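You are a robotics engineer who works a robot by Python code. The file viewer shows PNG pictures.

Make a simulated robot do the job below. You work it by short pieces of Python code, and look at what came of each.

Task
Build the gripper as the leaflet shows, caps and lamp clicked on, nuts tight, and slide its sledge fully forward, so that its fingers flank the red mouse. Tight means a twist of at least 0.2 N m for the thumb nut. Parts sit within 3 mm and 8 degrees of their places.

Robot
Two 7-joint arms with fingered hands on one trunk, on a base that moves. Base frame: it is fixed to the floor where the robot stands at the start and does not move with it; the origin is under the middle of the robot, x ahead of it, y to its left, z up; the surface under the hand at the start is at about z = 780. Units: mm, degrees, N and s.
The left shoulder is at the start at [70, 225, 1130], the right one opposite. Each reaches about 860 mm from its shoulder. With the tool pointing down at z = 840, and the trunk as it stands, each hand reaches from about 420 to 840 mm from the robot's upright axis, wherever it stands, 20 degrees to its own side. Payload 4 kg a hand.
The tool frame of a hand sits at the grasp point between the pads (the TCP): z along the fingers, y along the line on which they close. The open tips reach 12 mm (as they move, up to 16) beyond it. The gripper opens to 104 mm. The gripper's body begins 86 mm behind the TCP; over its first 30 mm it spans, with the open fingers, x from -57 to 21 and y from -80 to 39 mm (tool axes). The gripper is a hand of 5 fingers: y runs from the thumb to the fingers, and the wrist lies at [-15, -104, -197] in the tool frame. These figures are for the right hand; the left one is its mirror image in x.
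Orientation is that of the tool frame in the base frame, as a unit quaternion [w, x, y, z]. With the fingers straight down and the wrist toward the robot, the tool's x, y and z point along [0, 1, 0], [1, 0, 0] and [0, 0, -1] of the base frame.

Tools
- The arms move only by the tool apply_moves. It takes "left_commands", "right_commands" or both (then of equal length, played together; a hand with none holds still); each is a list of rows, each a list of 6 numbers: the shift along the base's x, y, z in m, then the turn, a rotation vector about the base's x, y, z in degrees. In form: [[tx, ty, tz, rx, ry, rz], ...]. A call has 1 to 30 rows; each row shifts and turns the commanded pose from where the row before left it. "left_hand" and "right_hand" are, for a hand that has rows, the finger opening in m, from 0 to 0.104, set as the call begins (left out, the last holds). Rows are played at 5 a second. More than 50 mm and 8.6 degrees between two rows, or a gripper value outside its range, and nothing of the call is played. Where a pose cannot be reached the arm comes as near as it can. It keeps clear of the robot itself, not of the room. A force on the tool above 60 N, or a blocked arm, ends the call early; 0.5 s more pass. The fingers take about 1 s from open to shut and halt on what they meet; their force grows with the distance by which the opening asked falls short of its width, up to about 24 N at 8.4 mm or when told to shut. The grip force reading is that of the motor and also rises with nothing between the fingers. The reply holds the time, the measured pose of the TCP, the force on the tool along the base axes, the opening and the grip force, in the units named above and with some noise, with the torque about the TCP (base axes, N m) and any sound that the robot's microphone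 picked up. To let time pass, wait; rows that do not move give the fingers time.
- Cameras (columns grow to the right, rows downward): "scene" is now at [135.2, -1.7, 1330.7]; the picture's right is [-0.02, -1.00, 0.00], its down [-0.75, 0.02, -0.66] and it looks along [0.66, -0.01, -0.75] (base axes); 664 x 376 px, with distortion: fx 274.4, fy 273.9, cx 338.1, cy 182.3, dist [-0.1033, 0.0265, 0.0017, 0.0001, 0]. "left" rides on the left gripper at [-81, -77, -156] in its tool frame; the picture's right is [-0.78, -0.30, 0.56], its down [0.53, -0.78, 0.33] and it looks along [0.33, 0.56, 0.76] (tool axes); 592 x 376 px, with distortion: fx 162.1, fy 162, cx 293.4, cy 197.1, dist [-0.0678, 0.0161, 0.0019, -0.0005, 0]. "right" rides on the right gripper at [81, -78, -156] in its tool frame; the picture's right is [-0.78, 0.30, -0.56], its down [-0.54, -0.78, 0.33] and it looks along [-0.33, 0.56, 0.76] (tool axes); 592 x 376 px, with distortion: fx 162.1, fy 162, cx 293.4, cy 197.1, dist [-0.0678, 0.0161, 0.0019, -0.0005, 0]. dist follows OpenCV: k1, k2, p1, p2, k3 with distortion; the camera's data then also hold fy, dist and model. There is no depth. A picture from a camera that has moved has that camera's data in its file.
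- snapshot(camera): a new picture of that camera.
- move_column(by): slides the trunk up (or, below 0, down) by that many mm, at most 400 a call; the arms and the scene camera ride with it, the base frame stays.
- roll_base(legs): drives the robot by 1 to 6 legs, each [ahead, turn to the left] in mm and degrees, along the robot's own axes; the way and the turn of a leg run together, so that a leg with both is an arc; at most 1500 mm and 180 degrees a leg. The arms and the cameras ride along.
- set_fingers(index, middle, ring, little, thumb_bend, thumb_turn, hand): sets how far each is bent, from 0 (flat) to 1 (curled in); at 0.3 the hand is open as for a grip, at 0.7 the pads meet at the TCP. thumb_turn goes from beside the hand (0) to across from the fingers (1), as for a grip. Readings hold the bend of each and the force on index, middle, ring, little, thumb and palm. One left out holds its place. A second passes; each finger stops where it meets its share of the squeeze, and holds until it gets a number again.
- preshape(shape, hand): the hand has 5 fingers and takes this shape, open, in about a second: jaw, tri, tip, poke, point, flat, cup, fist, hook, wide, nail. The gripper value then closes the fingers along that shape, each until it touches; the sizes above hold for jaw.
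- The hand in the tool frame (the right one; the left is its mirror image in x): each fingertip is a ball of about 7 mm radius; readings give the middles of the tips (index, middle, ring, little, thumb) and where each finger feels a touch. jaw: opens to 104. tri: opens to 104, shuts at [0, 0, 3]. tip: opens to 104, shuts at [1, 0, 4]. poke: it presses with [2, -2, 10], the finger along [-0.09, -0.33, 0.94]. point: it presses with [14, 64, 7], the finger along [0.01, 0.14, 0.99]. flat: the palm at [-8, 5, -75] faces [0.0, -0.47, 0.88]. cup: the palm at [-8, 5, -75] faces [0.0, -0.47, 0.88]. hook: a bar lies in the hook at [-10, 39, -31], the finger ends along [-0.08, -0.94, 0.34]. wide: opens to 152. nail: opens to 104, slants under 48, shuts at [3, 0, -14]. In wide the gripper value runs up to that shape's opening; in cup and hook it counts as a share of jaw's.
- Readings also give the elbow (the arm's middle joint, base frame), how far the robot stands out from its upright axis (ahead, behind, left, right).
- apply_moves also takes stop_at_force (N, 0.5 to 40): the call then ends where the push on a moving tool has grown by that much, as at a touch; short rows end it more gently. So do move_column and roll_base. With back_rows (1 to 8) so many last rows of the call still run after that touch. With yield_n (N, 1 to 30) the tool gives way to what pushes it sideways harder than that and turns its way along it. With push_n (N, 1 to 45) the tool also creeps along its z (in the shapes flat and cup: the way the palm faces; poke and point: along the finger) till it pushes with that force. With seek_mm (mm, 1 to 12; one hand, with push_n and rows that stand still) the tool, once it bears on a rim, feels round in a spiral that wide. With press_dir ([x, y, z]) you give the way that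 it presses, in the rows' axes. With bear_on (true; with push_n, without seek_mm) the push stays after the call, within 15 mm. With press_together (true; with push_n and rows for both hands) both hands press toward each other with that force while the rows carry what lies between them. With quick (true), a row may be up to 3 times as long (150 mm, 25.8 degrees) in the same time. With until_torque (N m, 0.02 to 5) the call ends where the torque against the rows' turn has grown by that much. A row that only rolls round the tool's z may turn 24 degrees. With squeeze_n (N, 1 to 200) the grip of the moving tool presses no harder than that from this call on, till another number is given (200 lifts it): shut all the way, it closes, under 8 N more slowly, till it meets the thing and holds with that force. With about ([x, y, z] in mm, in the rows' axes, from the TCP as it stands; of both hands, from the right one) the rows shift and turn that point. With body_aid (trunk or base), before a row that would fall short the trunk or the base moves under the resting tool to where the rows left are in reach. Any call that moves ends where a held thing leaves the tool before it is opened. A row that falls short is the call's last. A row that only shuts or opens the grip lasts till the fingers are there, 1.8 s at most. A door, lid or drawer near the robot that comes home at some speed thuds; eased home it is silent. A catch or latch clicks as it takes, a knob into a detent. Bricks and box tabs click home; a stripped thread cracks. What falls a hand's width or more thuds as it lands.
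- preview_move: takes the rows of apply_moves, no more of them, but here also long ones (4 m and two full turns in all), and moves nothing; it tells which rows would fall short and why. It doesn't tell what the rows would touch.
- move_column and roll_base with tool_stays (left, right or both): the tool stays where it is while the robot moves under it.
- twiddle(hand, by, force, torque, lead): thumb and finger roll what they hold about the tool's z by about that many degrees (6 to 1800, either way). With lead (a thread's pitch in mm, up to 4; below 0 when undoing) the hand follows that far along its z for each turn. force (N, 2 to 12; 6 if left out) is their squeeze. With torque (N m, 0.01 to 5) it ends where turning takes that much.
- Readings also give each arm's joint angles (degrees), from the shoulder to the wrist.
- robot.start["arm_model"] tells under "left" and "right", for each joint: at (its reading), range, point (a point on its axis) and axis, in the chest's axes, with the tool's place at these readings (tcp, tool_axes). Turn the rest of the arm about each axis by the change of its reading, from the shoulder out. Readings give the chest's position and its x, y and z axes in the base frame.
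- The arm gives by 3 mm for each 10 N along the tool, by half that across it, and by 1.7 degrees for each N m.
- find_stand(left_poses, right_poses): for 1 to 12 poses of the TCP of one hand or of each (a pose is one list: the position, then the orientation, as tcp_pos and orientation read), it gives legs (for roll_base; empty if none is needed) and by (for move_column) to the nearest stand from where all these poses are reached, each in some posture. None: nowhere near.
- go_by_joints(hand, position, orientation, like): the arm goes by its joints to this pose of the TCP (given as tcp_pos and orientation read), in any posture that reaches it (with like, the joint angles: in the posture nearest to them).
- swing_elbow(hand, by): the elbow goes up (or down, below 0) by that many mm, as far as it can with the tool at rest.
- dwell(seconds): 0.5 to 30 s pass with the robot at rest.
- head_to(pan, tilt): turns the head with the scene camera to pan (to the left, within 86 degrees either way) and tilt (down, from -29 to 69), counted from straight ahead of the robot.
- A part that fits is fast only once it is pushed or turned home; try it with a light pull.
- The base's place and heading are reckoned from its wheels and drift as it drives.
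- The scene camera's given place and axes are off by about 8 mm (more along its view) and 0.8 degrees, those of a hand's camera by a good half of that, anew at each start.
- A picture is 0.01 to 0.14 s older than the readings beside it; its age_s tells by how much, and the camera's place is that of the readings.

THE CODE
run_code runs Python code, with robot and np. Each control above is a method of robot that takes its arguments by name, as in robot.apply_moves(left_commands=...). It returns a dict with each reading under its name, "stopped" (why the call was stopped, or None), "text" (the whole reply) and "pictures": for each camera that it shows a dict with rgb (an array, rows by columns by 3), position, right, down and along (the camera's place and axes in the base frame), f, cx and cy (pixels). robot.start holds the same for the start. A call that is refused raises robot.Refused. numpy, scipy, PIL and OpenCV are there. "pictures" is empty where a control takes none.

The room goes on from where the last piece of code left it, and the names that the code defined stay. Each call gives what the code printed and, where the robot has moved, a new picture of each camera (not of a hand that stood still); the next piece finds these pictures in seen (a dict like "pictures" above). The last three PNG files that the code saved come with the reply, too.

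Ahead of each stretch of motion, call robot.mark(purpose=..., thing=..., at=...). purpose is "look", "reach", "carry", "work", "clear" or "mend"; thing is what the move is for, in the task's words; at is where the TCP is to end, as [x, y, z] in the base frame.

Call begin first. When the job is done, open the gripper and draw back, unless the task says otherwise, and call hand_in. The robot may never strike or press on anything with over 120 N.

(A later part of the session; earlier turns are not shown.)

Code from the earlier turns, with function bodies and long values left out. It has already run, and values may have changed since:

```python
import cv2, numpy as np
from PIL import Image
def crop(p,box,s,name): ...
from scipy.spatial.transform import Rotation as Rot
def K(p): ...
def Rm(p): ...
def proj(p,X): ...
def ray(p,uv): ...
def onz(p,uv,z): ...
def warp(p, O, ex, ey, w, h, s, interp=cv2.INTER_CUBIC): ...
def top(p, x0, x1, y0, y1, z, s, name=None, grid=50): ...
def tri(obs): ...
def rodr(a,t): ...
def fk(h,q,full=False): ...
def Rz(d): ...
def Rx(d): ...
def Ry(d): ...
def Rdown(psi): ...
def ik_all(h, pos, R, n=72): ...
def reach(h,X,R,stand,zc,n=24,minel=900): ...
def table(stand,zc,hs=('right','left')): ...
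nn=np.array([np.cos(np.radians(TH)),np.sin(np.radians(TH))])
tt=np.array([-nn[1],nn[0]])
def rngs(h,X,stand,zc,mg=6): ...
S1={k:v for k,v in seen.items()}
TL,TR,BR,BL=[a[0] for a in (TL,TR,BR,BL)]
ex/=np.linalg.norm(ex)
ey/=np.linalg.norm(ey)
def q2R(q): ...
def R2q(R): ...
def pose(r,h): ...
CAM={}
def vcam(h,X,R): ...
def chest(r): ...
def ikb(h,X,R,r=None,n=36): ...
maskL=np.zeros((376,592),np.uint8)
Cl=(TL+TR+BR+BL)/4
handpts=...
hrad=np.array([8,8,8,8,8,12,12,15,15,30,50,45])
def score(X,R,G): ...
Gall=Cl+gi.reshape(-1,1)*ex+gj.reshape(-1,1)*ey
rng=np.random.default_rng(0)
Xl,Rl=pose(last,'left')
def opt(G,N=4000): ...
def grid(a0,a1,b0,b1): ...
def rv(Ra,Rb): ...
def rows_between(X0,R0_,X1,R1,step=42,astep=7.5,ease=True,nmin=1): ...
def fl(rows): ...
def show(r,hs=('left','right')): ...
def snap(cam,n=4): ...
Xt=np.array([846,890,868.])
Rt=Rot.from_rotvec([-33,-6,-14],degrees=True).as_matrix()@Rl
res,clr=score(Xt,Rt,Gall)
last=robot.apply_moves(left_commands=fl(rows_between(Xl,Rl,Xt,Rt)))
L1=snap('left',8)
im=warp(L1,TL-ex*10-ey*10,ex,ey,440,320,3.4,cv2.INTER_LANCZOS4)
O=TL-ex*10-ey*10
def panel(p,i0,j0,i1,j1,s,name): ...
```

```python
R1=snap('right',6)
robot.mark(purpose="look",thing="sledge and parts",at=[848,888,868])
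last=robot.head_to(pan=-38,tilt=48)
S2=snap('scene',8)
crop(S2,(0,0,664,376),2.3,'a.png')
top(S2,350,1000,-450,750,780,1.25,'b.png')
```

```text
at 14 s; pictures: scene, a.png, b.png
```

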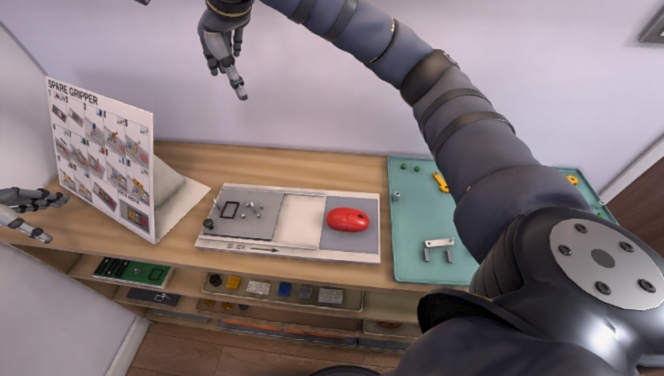

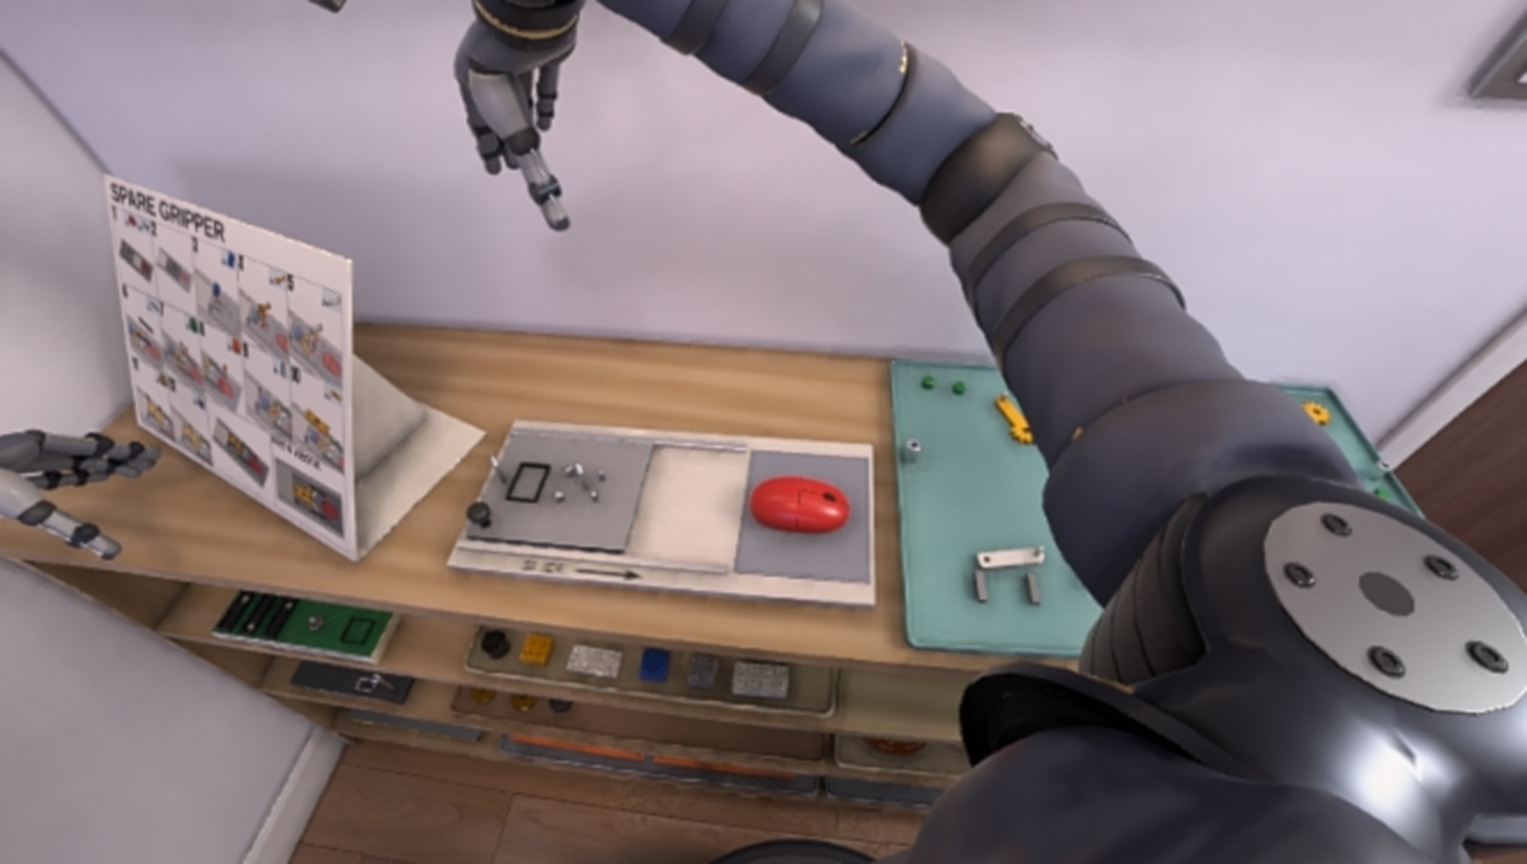

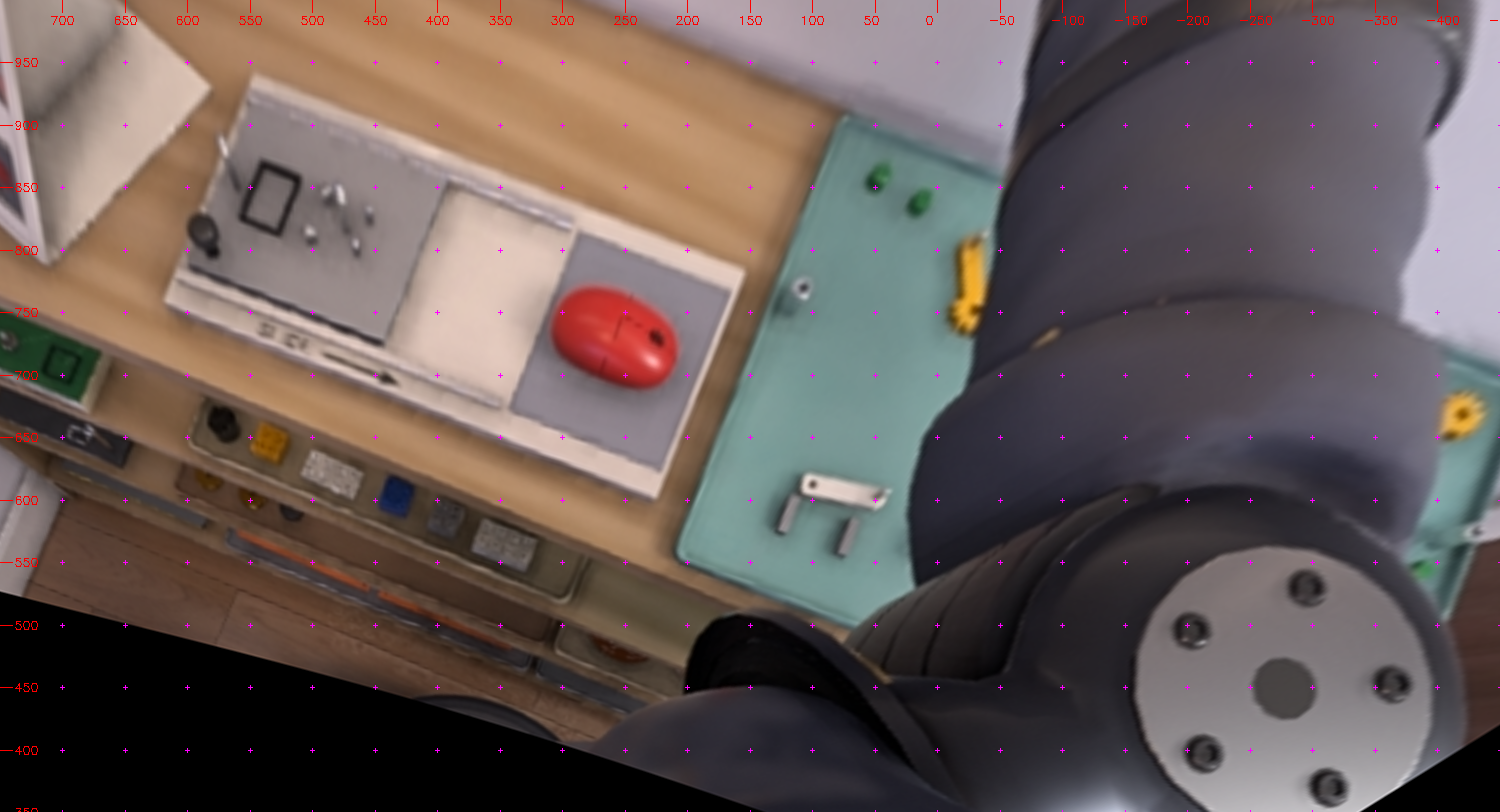

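```python
def zoom(p,c,hw,hh=None,s=None,gain=1.0,marks=None,tick=None,gamma=1.0):
    hh=hh or hw; s=s or int(700/(2*max(hw,hh)))
    x0=int(round(c[0]-hw)); y0=int(round(c[1]-hh)); W=int(2*hw*s); H=int(2*hh*s)
    i,j=np.meshgrid(np.arange(W,dtype=np.float32),np.arange(H,dtype=np.float32))
    im=cv2.remap(p['rgb'],x0+i/s,y0+j/s,cv2.INTER_CUBIC)
    im=np.clip(255*(im/255.*gain)**gamma,0,255).astype(np.uint8).copy()
    tick=tick or (10 if max(hw,hh)>22 else 5)
    for x in range((x0//tick+1)*tick,x0+2*hw,tick):
        cv2.line(im,((x-x0)*s,0),((x-x0)*s,8),(0,255,255),1); cv2.putText(im,str(x),((x-x0)*s-12,20),0,0.4,(0,255,255),1)
    for y in range((y0//tick+1)*tick,y0+2*hh,tick):
        cv2.line(im,(0,(y-y0)*s),(8,(y-y0)*s),(0,255,255),1); cv2.putText(im,str(y),(10,(y-y0)*s+4),0,0.4,(0,255,255),1)
    if marks is not None:
        for m in marks:
            m=np.array(m,float)
            if m.ndim==1: cv2.drawMarker(im,(int(round((m[0]-x0)*s)),int(round((m[1]-y0)*s))),(255,0,255),cv2.MARKER_CROSS,9,1)
            else: cv2.polylines(im,[np.round((m-[x0,y0])*s*16).astype(np.int32)],False,(255,0,255),1,cv2.LINE_AA,4)
    print('zoom origin',x0,y0,'scale',s)
    return im
def save(name,*ims,vert=False):
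    if vert:
        W=max(i.shape[1] for i in ims); im=np.vstack([np.pad(i,((0,0),(0,W-i.shape[1]),(0,0))) for i in ims])
    else:
        H=max(i.shape[0] for i in ims); im=np.hstack([np.pad(i,((0,H-i.shape[0]),(0,0),(0,0))) for i in ims])
    Image.fromarray(im).save(name)
save('a.png',zoom(S2,(238,215),45,35,s=12))
save('b.png',zoom(R1,(190,250),45,40,s=12))
save('c.png',zoom(S1['left'],(500,118),60,40,s=12))
```

```text
zoom origin 193 180 scale 12
zoom origin 145 210 scale 12
zoom origin 440 78 scale 12
at 14 s; pictures: a.png, b.png, c.png
```

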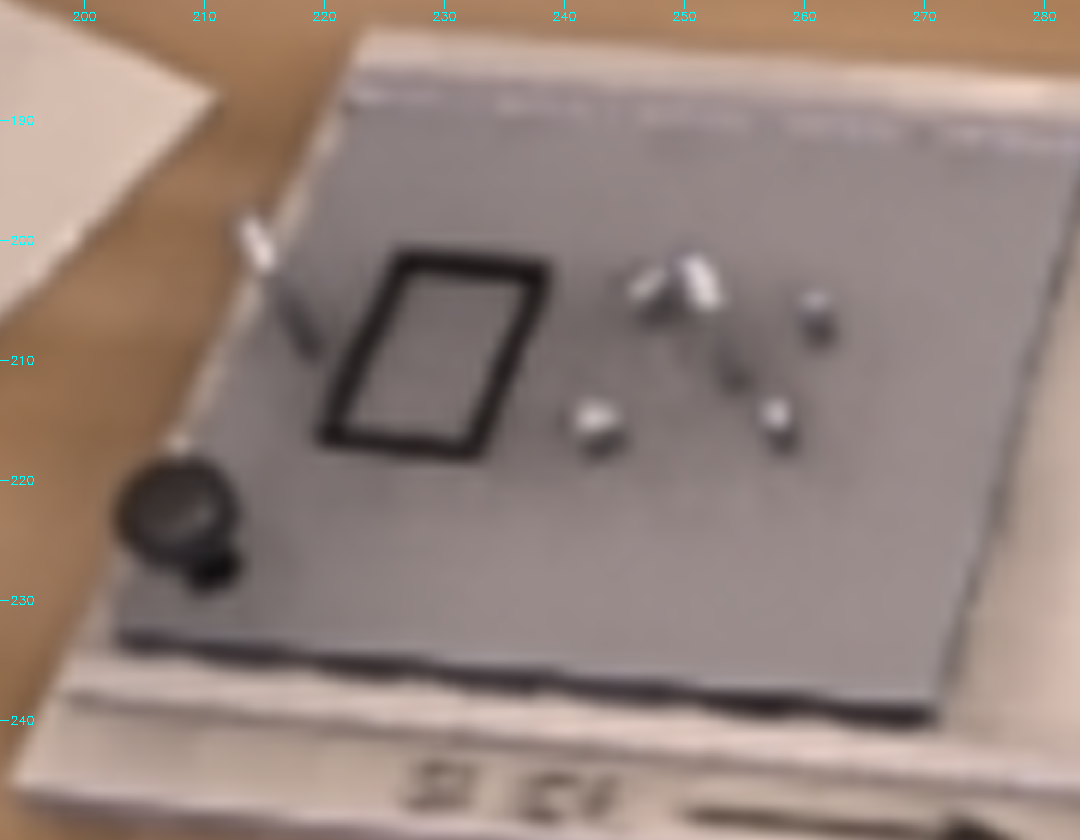

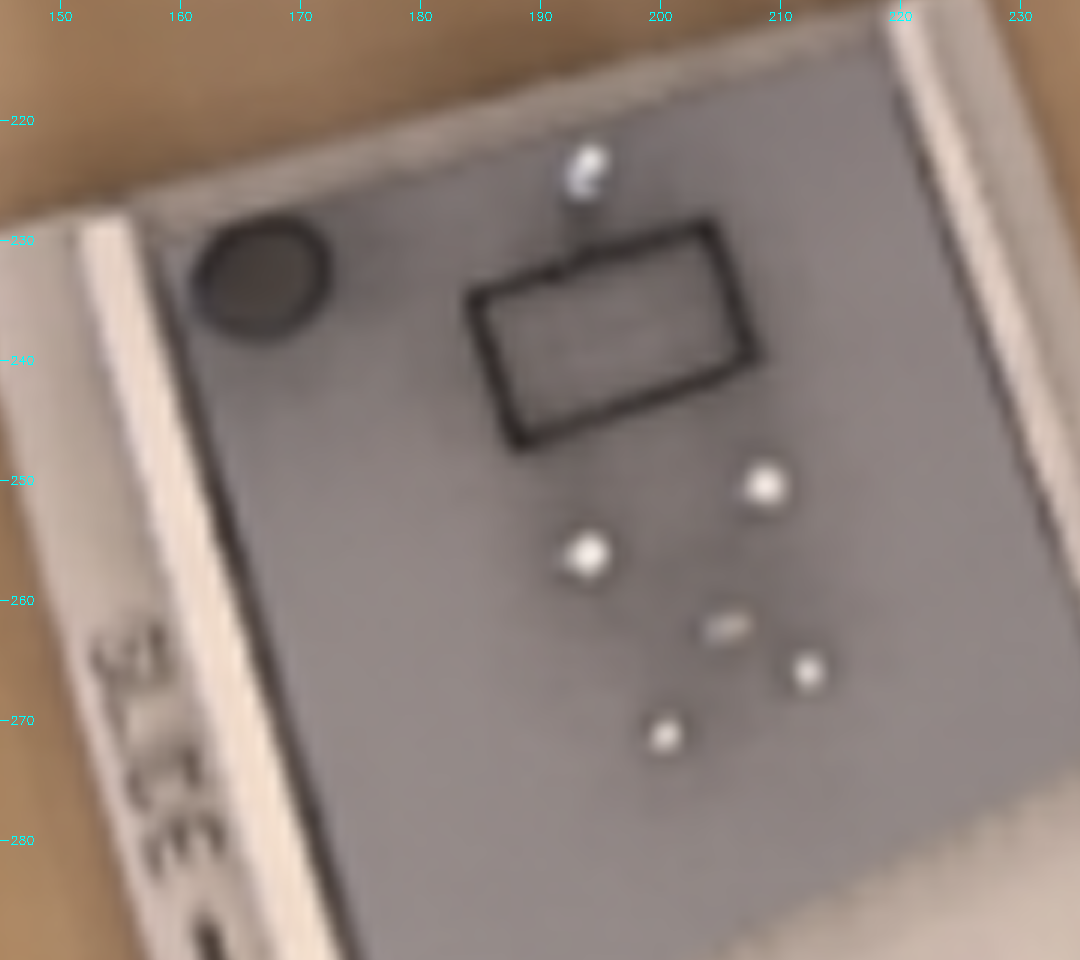

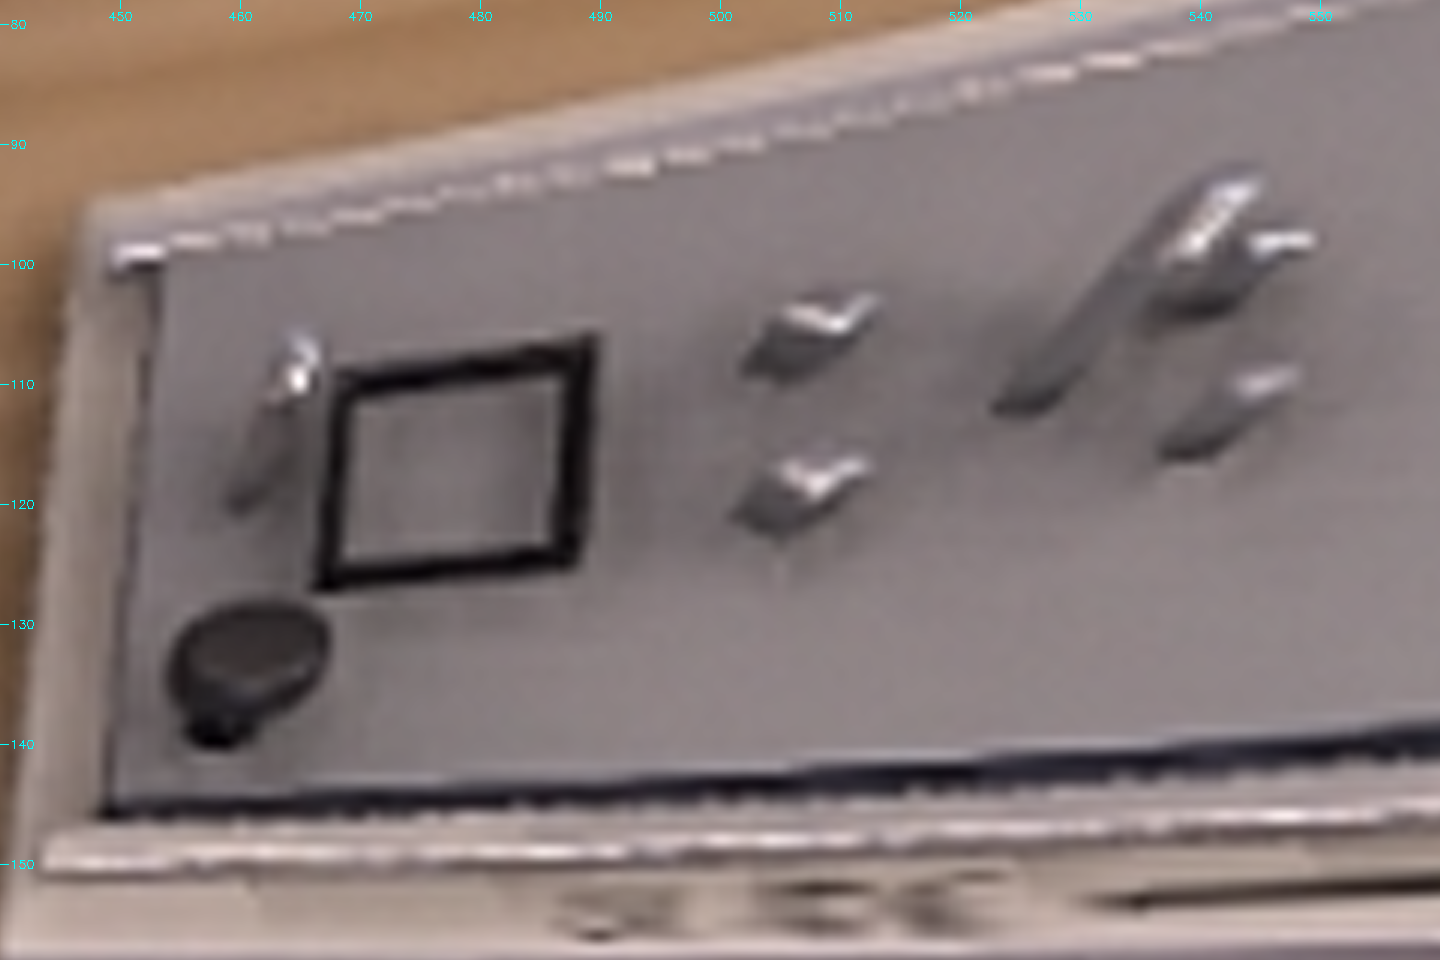

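```python
obs=dict(knob=[(S2,[207.6,222.3]),(R1,[167.1,233.1]),(S1['left'],[461.8,131.3]),(L1,[548.9,242.7])],
gN=[(S2,[242.2,214]),(R1,[194,256.2]),(S1['left'],[511.5,116.5]),(L1,[584.6,230.4])],
gF=[(S2,[247,203.3]),(R1,[208.75,250.4]),(S1['left'],[512.3,102.8]),(L1,[562.1,210.2])],
lN=[(S2,[257.6,214]),(R1,[200.5,271.2]),(S1['left'],[547.5,109.1])],
lF=[(S2,[261,204.8]),(R1,[212.4,265.9]),(S1['left'],[548.8,97.7])],
sF=[(S2,[250.3,201.5]),(R1,[206.2,262.1]),(S1['left'],[544.6,92.8])],
sR=[(S2,[213.4,197.8]),(R1,[194.3,223.2]),(S1['left'],[465.4,105.9]),(L1,[539.8,202.9])])
for k,o in obs.items():
    X,e=tri(o); print(k,np.round(X,1),'uv',np.round([X[:2]@nn,X[:2]@tt],1),[list(a) for a in e])
for psi in (-20,10,25,40,55,70):
    print(psi,[round(max([m for q,e,m in ikb('right',X,Rdown(psi)) if e[2]>900 and q[5]>0],default=-1)) for X in ([787,578,820],[749,475,820],[560,0,800])])
```

```text
knob [768.8 561.  839.1] uv [527.8 792. ] [[np.float64(2.5), np.float64(-0.5)], [np.float64(-2.2), np.float64(0.2)], [np.float64(-2.8), np.float64(0.5)], [np.float64(2.0), np.float64(-1.2)]]
gN [776.  487.4 830.3] uv [560.  725.4] [[np.float64(2.3), np.float64(-0.1)], [np.float64(-2.4), np.float64(1.3)], [np.float64(-5.0), np.float64(-0.0)], [np.float64(1.8), np.float64(-1.5)]]
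gF [805.6 475.5 829.9] uv [591.9 724.4] [[np.float64(1.8), np.float64(-0.4)], [np.float64(-1.8), np.float64(1.3)], [np.float64(-4.8), np.float64(0.6)], [np.float64(1.4), np.float64(-1.3)]]
lN [766.3 453.7 833.2] uv [562.5 690.4] [[np.float64(1.9), np.float64(-0.9)], [np.float64(-2.3), np.float64(1.2)], [np.float64(-4.9), np.float64(-0.3)]]
lF [789.7 444.1 832.9] uv [587.8 689.4] [[np.float64(1.7), np.float64(-0.5)], [np.float64(-2.0), np.float64(1.4)], [np.float64(-5.0), np.float64(-0.5)]]
sF [783.  462.2 860.5] uv [575.2 704.1] [[np.float64(2.0), np.float64(-0.7)], [np.float64(-2.4), np.float64(1.4)], [np.float64(-5.2), np.float64(-0.4)]]
sR [816.4 542.9 858.3] uv [578.7 791.4] [[np.float64(2.2), np.float64(0.4)], [np.float64(-1.9), np.float64(0.5)], [np.float64(-2.7), np.float64(-0.0)], [np.float64(1.6), np.float64(-1.9)]]
-20 [28, 24, 0]
10 [32, 26, 9]
25 [32, 24, 14]
40 [33, 25, 19]
55 [40, 27, 23]
70 [21, 26, 27]
at 14 s; pictures: none, as the robot has not moved
```

```python
def UV(u,v,z): return np.array([*(nn*u+tt*v),z])
def toUV(X): return np.array([X[:2]@nn,X[:2]@tt,X[2]])
work=np.array([UV(585,655,810),UV(570,620,805),UV(600,620,805),UV(585,585,805),UV(532,575,810),UV(638,575,810),UV(532,540,810),UV(638,540,810),UV(538,475,812),UV(632,475,812),UV(585,690,835),UV(585,600,835)])
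mir=np.array([-1,1,1.])
rs=[];rr=[]
for w in work:
    for ps in (-65,-20,25,70):
        for dz in (5,60):
            rs.append(w+[0,0,dz]+(handpts*mir)@Rdown(ps).T); rr.append(hrad)
rs=np.vstack(rs); rr=np.concatenate(rr)
def card_dist(H):
    d=H-Cl; a=np.clip(d@ex,-215,215); b=np.clip(d@ey,-152,152)
    dc=np.linalg.norm(d-a[:,None]*ex-b[:,None]*ey,axis=1)
    foot=np.array([BR+(np.array([925,582,785])-BR)*k for k in np.linspace(0,1,6)])
    return np.minimum(dc,np.linalg.norm(H[:,None]-foot[None],axis=2).min(1)-10)
def oscore(X,R):
    p=vcam('left',X,R); uv=proj(p,work); c=(work-p['position'])@Rm(p).T
    ok=(uv[:,0]>15)&(uv[:,0]<577)&(uv[:,1]>15)&(uv[:,1]<361)&(np.hypot(c[:,0],c[:,1])<1.7*c[:,2])
    ui=np.clip(uv,0,[591,375]).astype(int); ok&=maskL2[ui[:,1],ui[:,0]]==0
    d=work-p['position']; d/=np.linalg.norm(d,axis=1,keepdims=True); a=np.cross(d,[0,0,1.]); a/=np.linalg.norm(a,axis=1,keepdims=True); b=np.cross(d,a)
    res=np.where(ok,np.sqrt(np.linalg.norm(proj(p,work+a)-uv,axis=1)*np.linalg.norm(proj(p,work+b)-uv,axis=1)),0)
    H=X+handpts@R.T
    c1=(np.linalg.norm(H[:,None]-rs[None],axis=2)-hrad[:,None]-rr[None]).min()
    c2=(card_dist(H)-hrad).min()
    u=H[:,:2]@nn; c3=(np.hypot(np.maximum(0,400-u),np.maximum(0,H[:,2]-795))-hrad).min()
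    el=np.degrees(np.arcsin(-d[:,2])).mean()
    return res,min(c1,c2,c3),el,p
maskL2=cv2.dilate(maskL,np.ones((25,25),np.uint8))
Xl,Rl=pose(last,'left')
def f(z):
    R=Rot.from_rotvec(z[3:]).as_matrix()@Rl; X=z[:3]; res,clr,el,p=oscore(X,R)
    return np.sqrt(res).mean()**2-max(0,30-clr)*0.02-0.02*np.linalg.norm(z[3:])-max(0,el-25)*0.01-max(0,15-el)*0.02,X,R
def okik(X,R): return max([m for q,e,m in ikb('left',X,R,n=12) if e[2]>880 and q[5]<0 and q[3]>25],default=-1)>10
c=[]
for i in range(5000):
    w=rng.normal(size=3)*0.7; R=Rot.from_rotvec(w).as_matrix()@Rl
    cp=UV(rng.uniform(330,620),rng.uniform(650,860),rng.uniform(860,980)); z=np.r_[cp-R@CAM['left']['t'],w]; c.append((f(z)[0],z))
c.sort(key=lambda t:-t[0]); out=[]
for s,z in c[:200]:
    if not okik(*f(z)[1:]): continue
    for it in range(400):
        z2=z+rng.normal(size=6)*np.r_[[6]*3,[0.04]*3]; s2,X,R=f(z2)
        if s2>s and okik(X,R): s,z=s2,z2
    out.append((s,z)); _,X,R=f(z); res,clr,el,p=oscore(X,R)
    print(round(s,2),'tcp',np.round(toUV(X)),'cam',np.round(toUV(p['position'])),'rv',np.round(np.degrees(z[3:])),'clr',round(clr),'el',round(el),np.round(res,2))
    if len(out)>=7: break
```

```text
1.51 tcp [503. 601. 703.] cam [559. 709. 852.] rv [-20.  58.  33.] clr -35 el 19 [ 3.05  2.17  2.45  1.96  1.74  3.02  1.55  2.51  1.35  1.96 12.53  3.95]
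2.2 tcp [503. 578. 711.] cam [589. 687. 843.] rv [-17.  66.  21.] clr -37 el 22 [ 3.72  2.38  2.85  2.11  1.72  3.69  1.49  2.88  1.25  2.05 28.42  3.98]
1.01 tcp [385. 700. 921.] cam [506. 848. 939.] rv [-27. 103.  16.] clr 31 el 25 [1.43 1.03 1.26 0.94 0.74 1.33 0.66 1.06 0.56 0.76 2.14 1.07]
0.91 tcp [334. 639. 832.] cam [389. 791. 936.] rv [-31.  75.  40.] clr 54 el 23 [1.89 1.18 1.44 1.05 0.87 1.42 0.77 1.11 0.65 0.8  0.   1.45]
1.05 tcp [327. 717. 791.] cam [362. 799. 961.] rv [-17.  46.  29.] clr 29 el 25 [1.14 0.99 1.07 0.98 0.91 1.2  0.88 1.13 0.85 1.05 1.7  1.35]
1.18 tcp [479. 614. 718.] cam [563. 709. 862.] rv [-15.  60.   8.] clr -32 el 23 [2.76 1.98 2.31 1.83 1.53 3.11 1.37 2.58 1.21 1.98 7.52 3.19]
1.08 tcp [331. 694. 769.] cam [342. 769. 945.] rv [-20.  39.  35.] clr 32 el 23 [1.13 1.01 1.05 0.99 0.96 1.13 0.94 1.08 0.93 1.04 1.66 1.36]
at 14 s; pictures: none, as the robot has not moved
```

```python
from scipy.spatial.transform import Slerp
from scipy.interpolate import CubicSpline, PchipInterpolator
def path(poses,step=42,astep=7.5,n=None,ease=True):
    # smooth path through poses [(X,R),...]; returns list of poses (incl. first)
    Xs=np.array([p[0] for p in poses],float); Rs=Rot.from_matrix(np.array([p[1] for p in poses]))
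    seg=np.maximum(np.linalg.norm(np.diff(Xs,axis=0),axis=1)/step,np.degrees((Rs[1:]*Rs[:-1].inv()).magnitude())/astep)+1e-3
    t=np.r_[0,np.cumsum(seg)]; fx=PchipInterpolator(t,Xs); fr=Slerp(t,Rs)
    N=n or max(1,int(np.ceil(t[-1]))+(1 if ease and t[-1]>1.5 else 0))
    while True:
        wt=np.ones(N)
        if ease and N>=3: wt[0]=wt[-1]=0.5
        ts=np.clip(np.r_[0,np.cumsum(wt)]/wt.sum()*t[-1],0,t[-1])
        X=fx(ts); R=fr(ts)
        if np.linalg.norm(np.diff(X,axis=0),axis=1).max()<min(49,step*1.17) and np.degrees((R[1:]*R[:-1].inv()).magnitude()).max()<8.4 or n: break
        N+=1
    return [(X[i],R[i].as_matrix()) for i in range(N+1)]
def torows(ps): return fl([[*((b[0]-a[0])/1000),*rv(a[1],b[1])] for a,b in zip(ps[:-1],ps[1:])])
Xo=UV(335,715,800); Ro=Rot.from_rotvec([-18,44,31],degrees=True).as_matrix()@Rl
res,clr,el,p=oscore(Xo,Ro); print(clr,el,np.round(res,2),np.round(proj(p,work)).tolist(),toUV(p['position']))
pl=path([(Xl,Rl),(UV(365,950,860),Rot.from_rotvec(np.array([-18,44,31])*0.45,degrees=True).as_matrix()@Rl),(Xo,Ro)])
for X,R in pl:
    H=X+handpts@R.T; u=H[:,:2]@nn
    print(np.round(toUV(X)),round((card_dist(H)-hrad).min()),round((np.hypot(np.maximum(0,410-u),np.maximum(0,H[:,2]-785))-hrad).min()))
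Xr,Rr=pose(last,'right')
pr=path([(Xr,Rr),(np.array([773,562,905.]),Rdown(55))],n=len(pl)-1)
for X,R in pr:
    H=X+(handpts*mir)@R.T; print(round((card_dist(H)-hrad).min()),end=' ')
print(robot.preview_move(left_commands=torows(pl),right_commands=torows(pr))['text'])
```

```text
23.09797043511145 27.159067831998215 [0.96 0.87 0.91 0.85 0.82 0.96 0.8  0.92 0.77 0.87 1.28 1.09] [[465.0, 121.0], [463.0, 150.0], [477.0, 136.0], [478.0, 162.0], [460.0, 193.0], [510.0, 141.0], [468.0, 209.0], [516.0, 160.0], [484.0, 233.0], [526.0, 192.0], [483.0, 89.0], [506.0, 153.0]] [361.90118759 795.34651031 972.23639101]
[ 489. 1128.  868.] 57 57
[ 473. 1112.  868.] 65 55
[ 443. 1079.  867.] 78 49
[ 416. 1044.  866.] 89 44
[ 393. 1009.  864.] 96 38
[375. 974. 862.] 99 33
[361. 938. 859.] 88 35
[350. 901. 854.] 86 37
[341. 862. 845.] 96 34
[335. 821. 834.] 98 35
[332. 779. 822.] 113 36
[333. 737. 807.] 138 33
[335. 715. 800.] 149 33
121 111 92 75 55 35 22 19 17 17 19 21 20 every row is in reach
left fingertips at the last pose, as now bent (base frame): [[594.0, 575.0, 756.0], [580.0, 581.0, 749.0], [567.0, 592.0, 744.0], [555.0, 612.0, 752.0], [530.0, 530.0, 843.0]]
right fingertips at the last pose, as now bent (base frame): [[801.0, 613.0, 903.0], [815.0, 604.0, 902.0], [829.0, 594.0, 906.0], [840.0, 584.0, 925.0], [738.0, 514.0, 904.0]]
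at 14 s; pictures: scene
```

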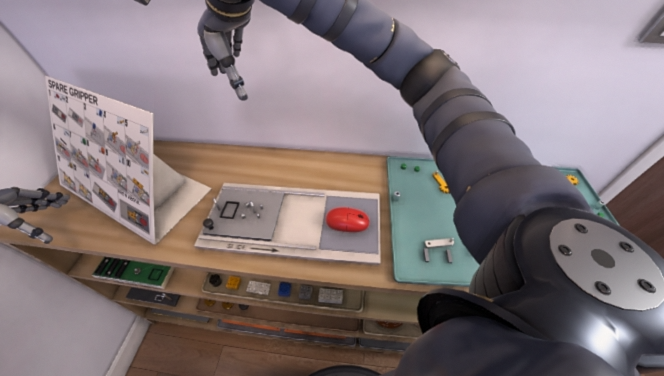

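```python
robot.mark(purpose="reach",thing="sledge knob",at=[775,535,910])
last=robot.preshape(shape='tip',hand='right'); print(last['right_fingertips'],last['right_bend'],last['right_gripper_width'])
pr=path([(Xr,Rr),(np.array([772,535,910.]),Rdown(55))],n=len(pl)-1)
last=robot.apply_moves(left_commands=torows(pl),right_commands=torows(pr),right_hand=0.046); show(last)
print(last['right_fingertips'],last['right_bend'])
R2=snap('right',6); L2=snap('left',6); S3=snap('scene',6)
R2['pose']=pose(last,'right'); L2['pose']=pose(last,'left')
crop(R2,(0,0,592,376),2.5,'a.png'); crop(L2,(0,0,592,376),2.5,'b.png')
```

```text
[[0.1, 57.8, 2.5], [-9.1, -2.8, -43.1], [-25.4, -7.5, -51.7], [-36.2, -9.2, -56.1], [0.0, -58.5, 2.2]] [0.31, 0.9, 0.93, 0.92, 0.33, 0.97] 99.1
t 17.4 stopped: None
left [558.5 554.  798.4] psi 39.3 z [-0.145 -0.822 -0.55 ] F [-0.3, -1.0, 0.6] T [0.05, 0.0, -0.02] w 103.7 g 0.0 q [23.8, 36.7, -44.2, 124.9, 57.9, -86.3, 101.2] el [277.9, 844.7, 882.6]
right [769.5 536.3 908.6] psi 55.0 z [-0.004 -0.001 -1.   ] F [0.3, 0.0, -0.2] T [0.0, 0.01, 0.01] w 44.5 g 0.1 q [65.4, 34.1, -63.6, 108.9, -126.1, 76.2, -146.7] el [697.3, 144.2, 1022.8]
[[0.1, 30.0, 4.0], [-9.1, -4.4, -47.0], [-25.2, -7.1, -55.0], [-37.4, -7.9, -61.8], [-0.7, -31.4, 3.2]] [0.52, 0.93, 0.95, 0.96, 0.53, 1.0]
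at 17 s; pictures: scene, right, left, a.png, b.png
```

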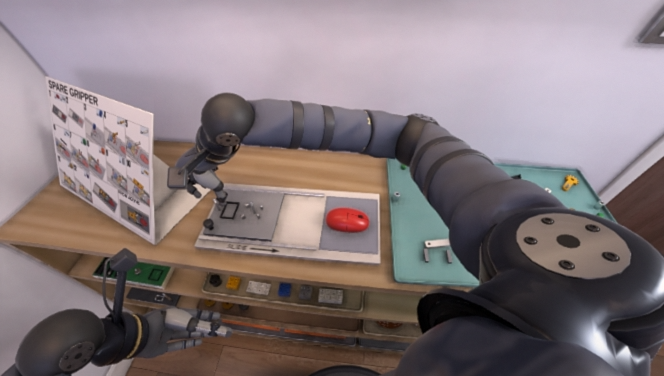

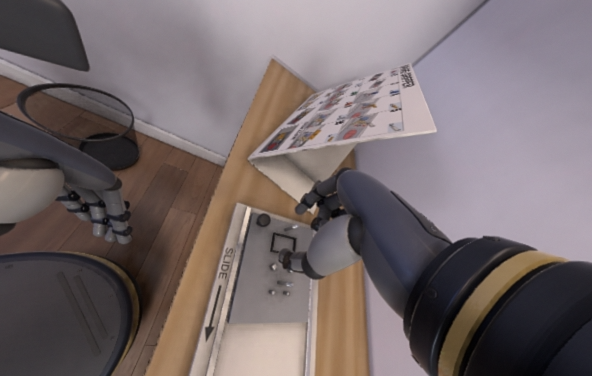

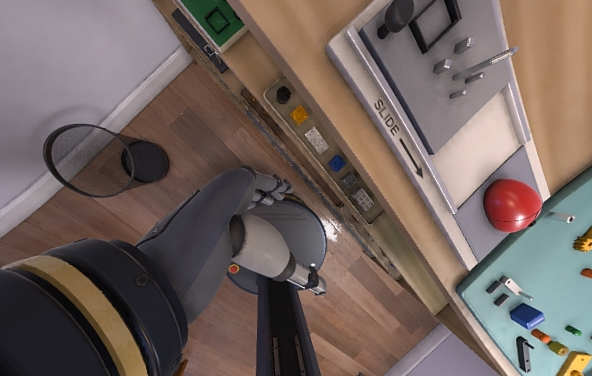

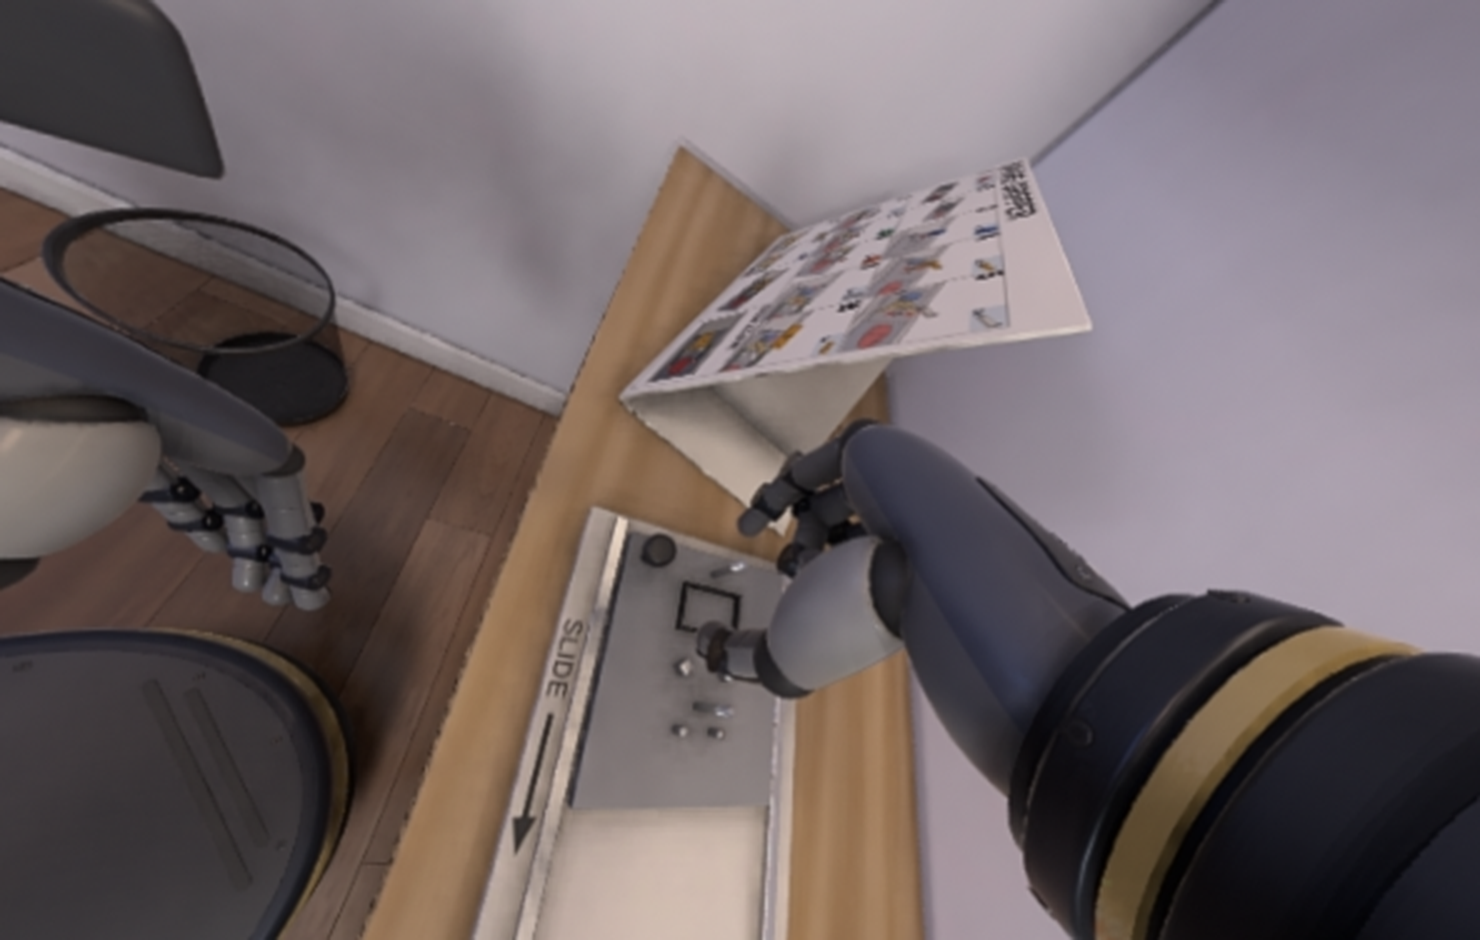

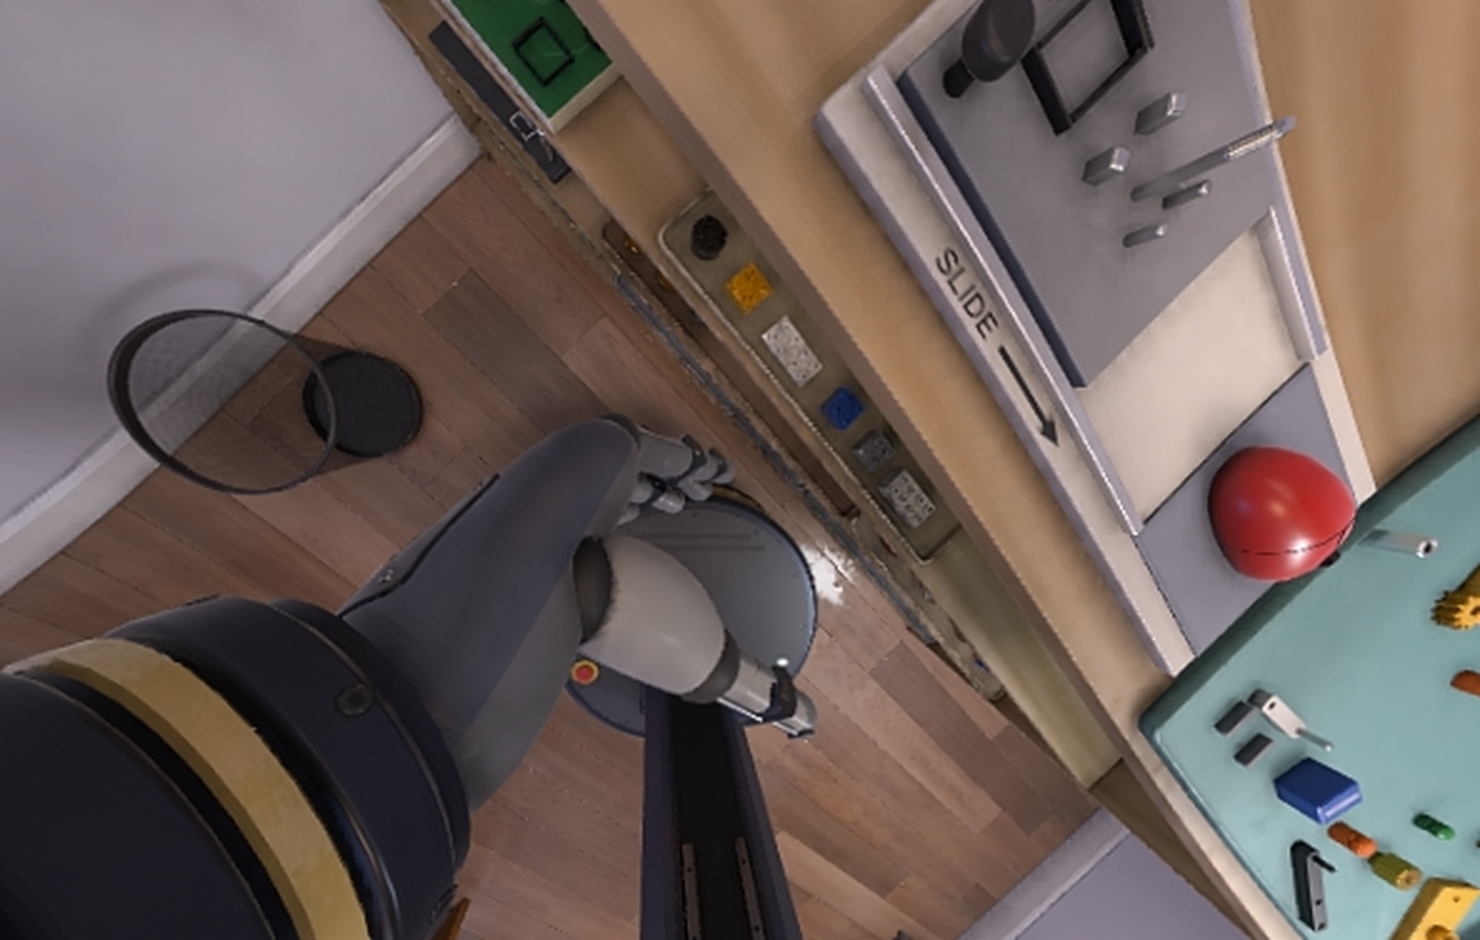

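```python
save('a.png',zoom(L2,(450,55),80,55,s=9,gain=1.2))
save('b.png',zoom(R2,(275,255),45,55,s=10,gain=1.3))
save('c.png',zoom(L2,(535,300),57,76,s=8,gain=1.2))
```

```text
zoom origin 370 0 scale 9
zoom origin 230 200 scale 10
zoom origin 478 224 scale 8
at 17 s; pictures: a.png, b.png, c.png
```

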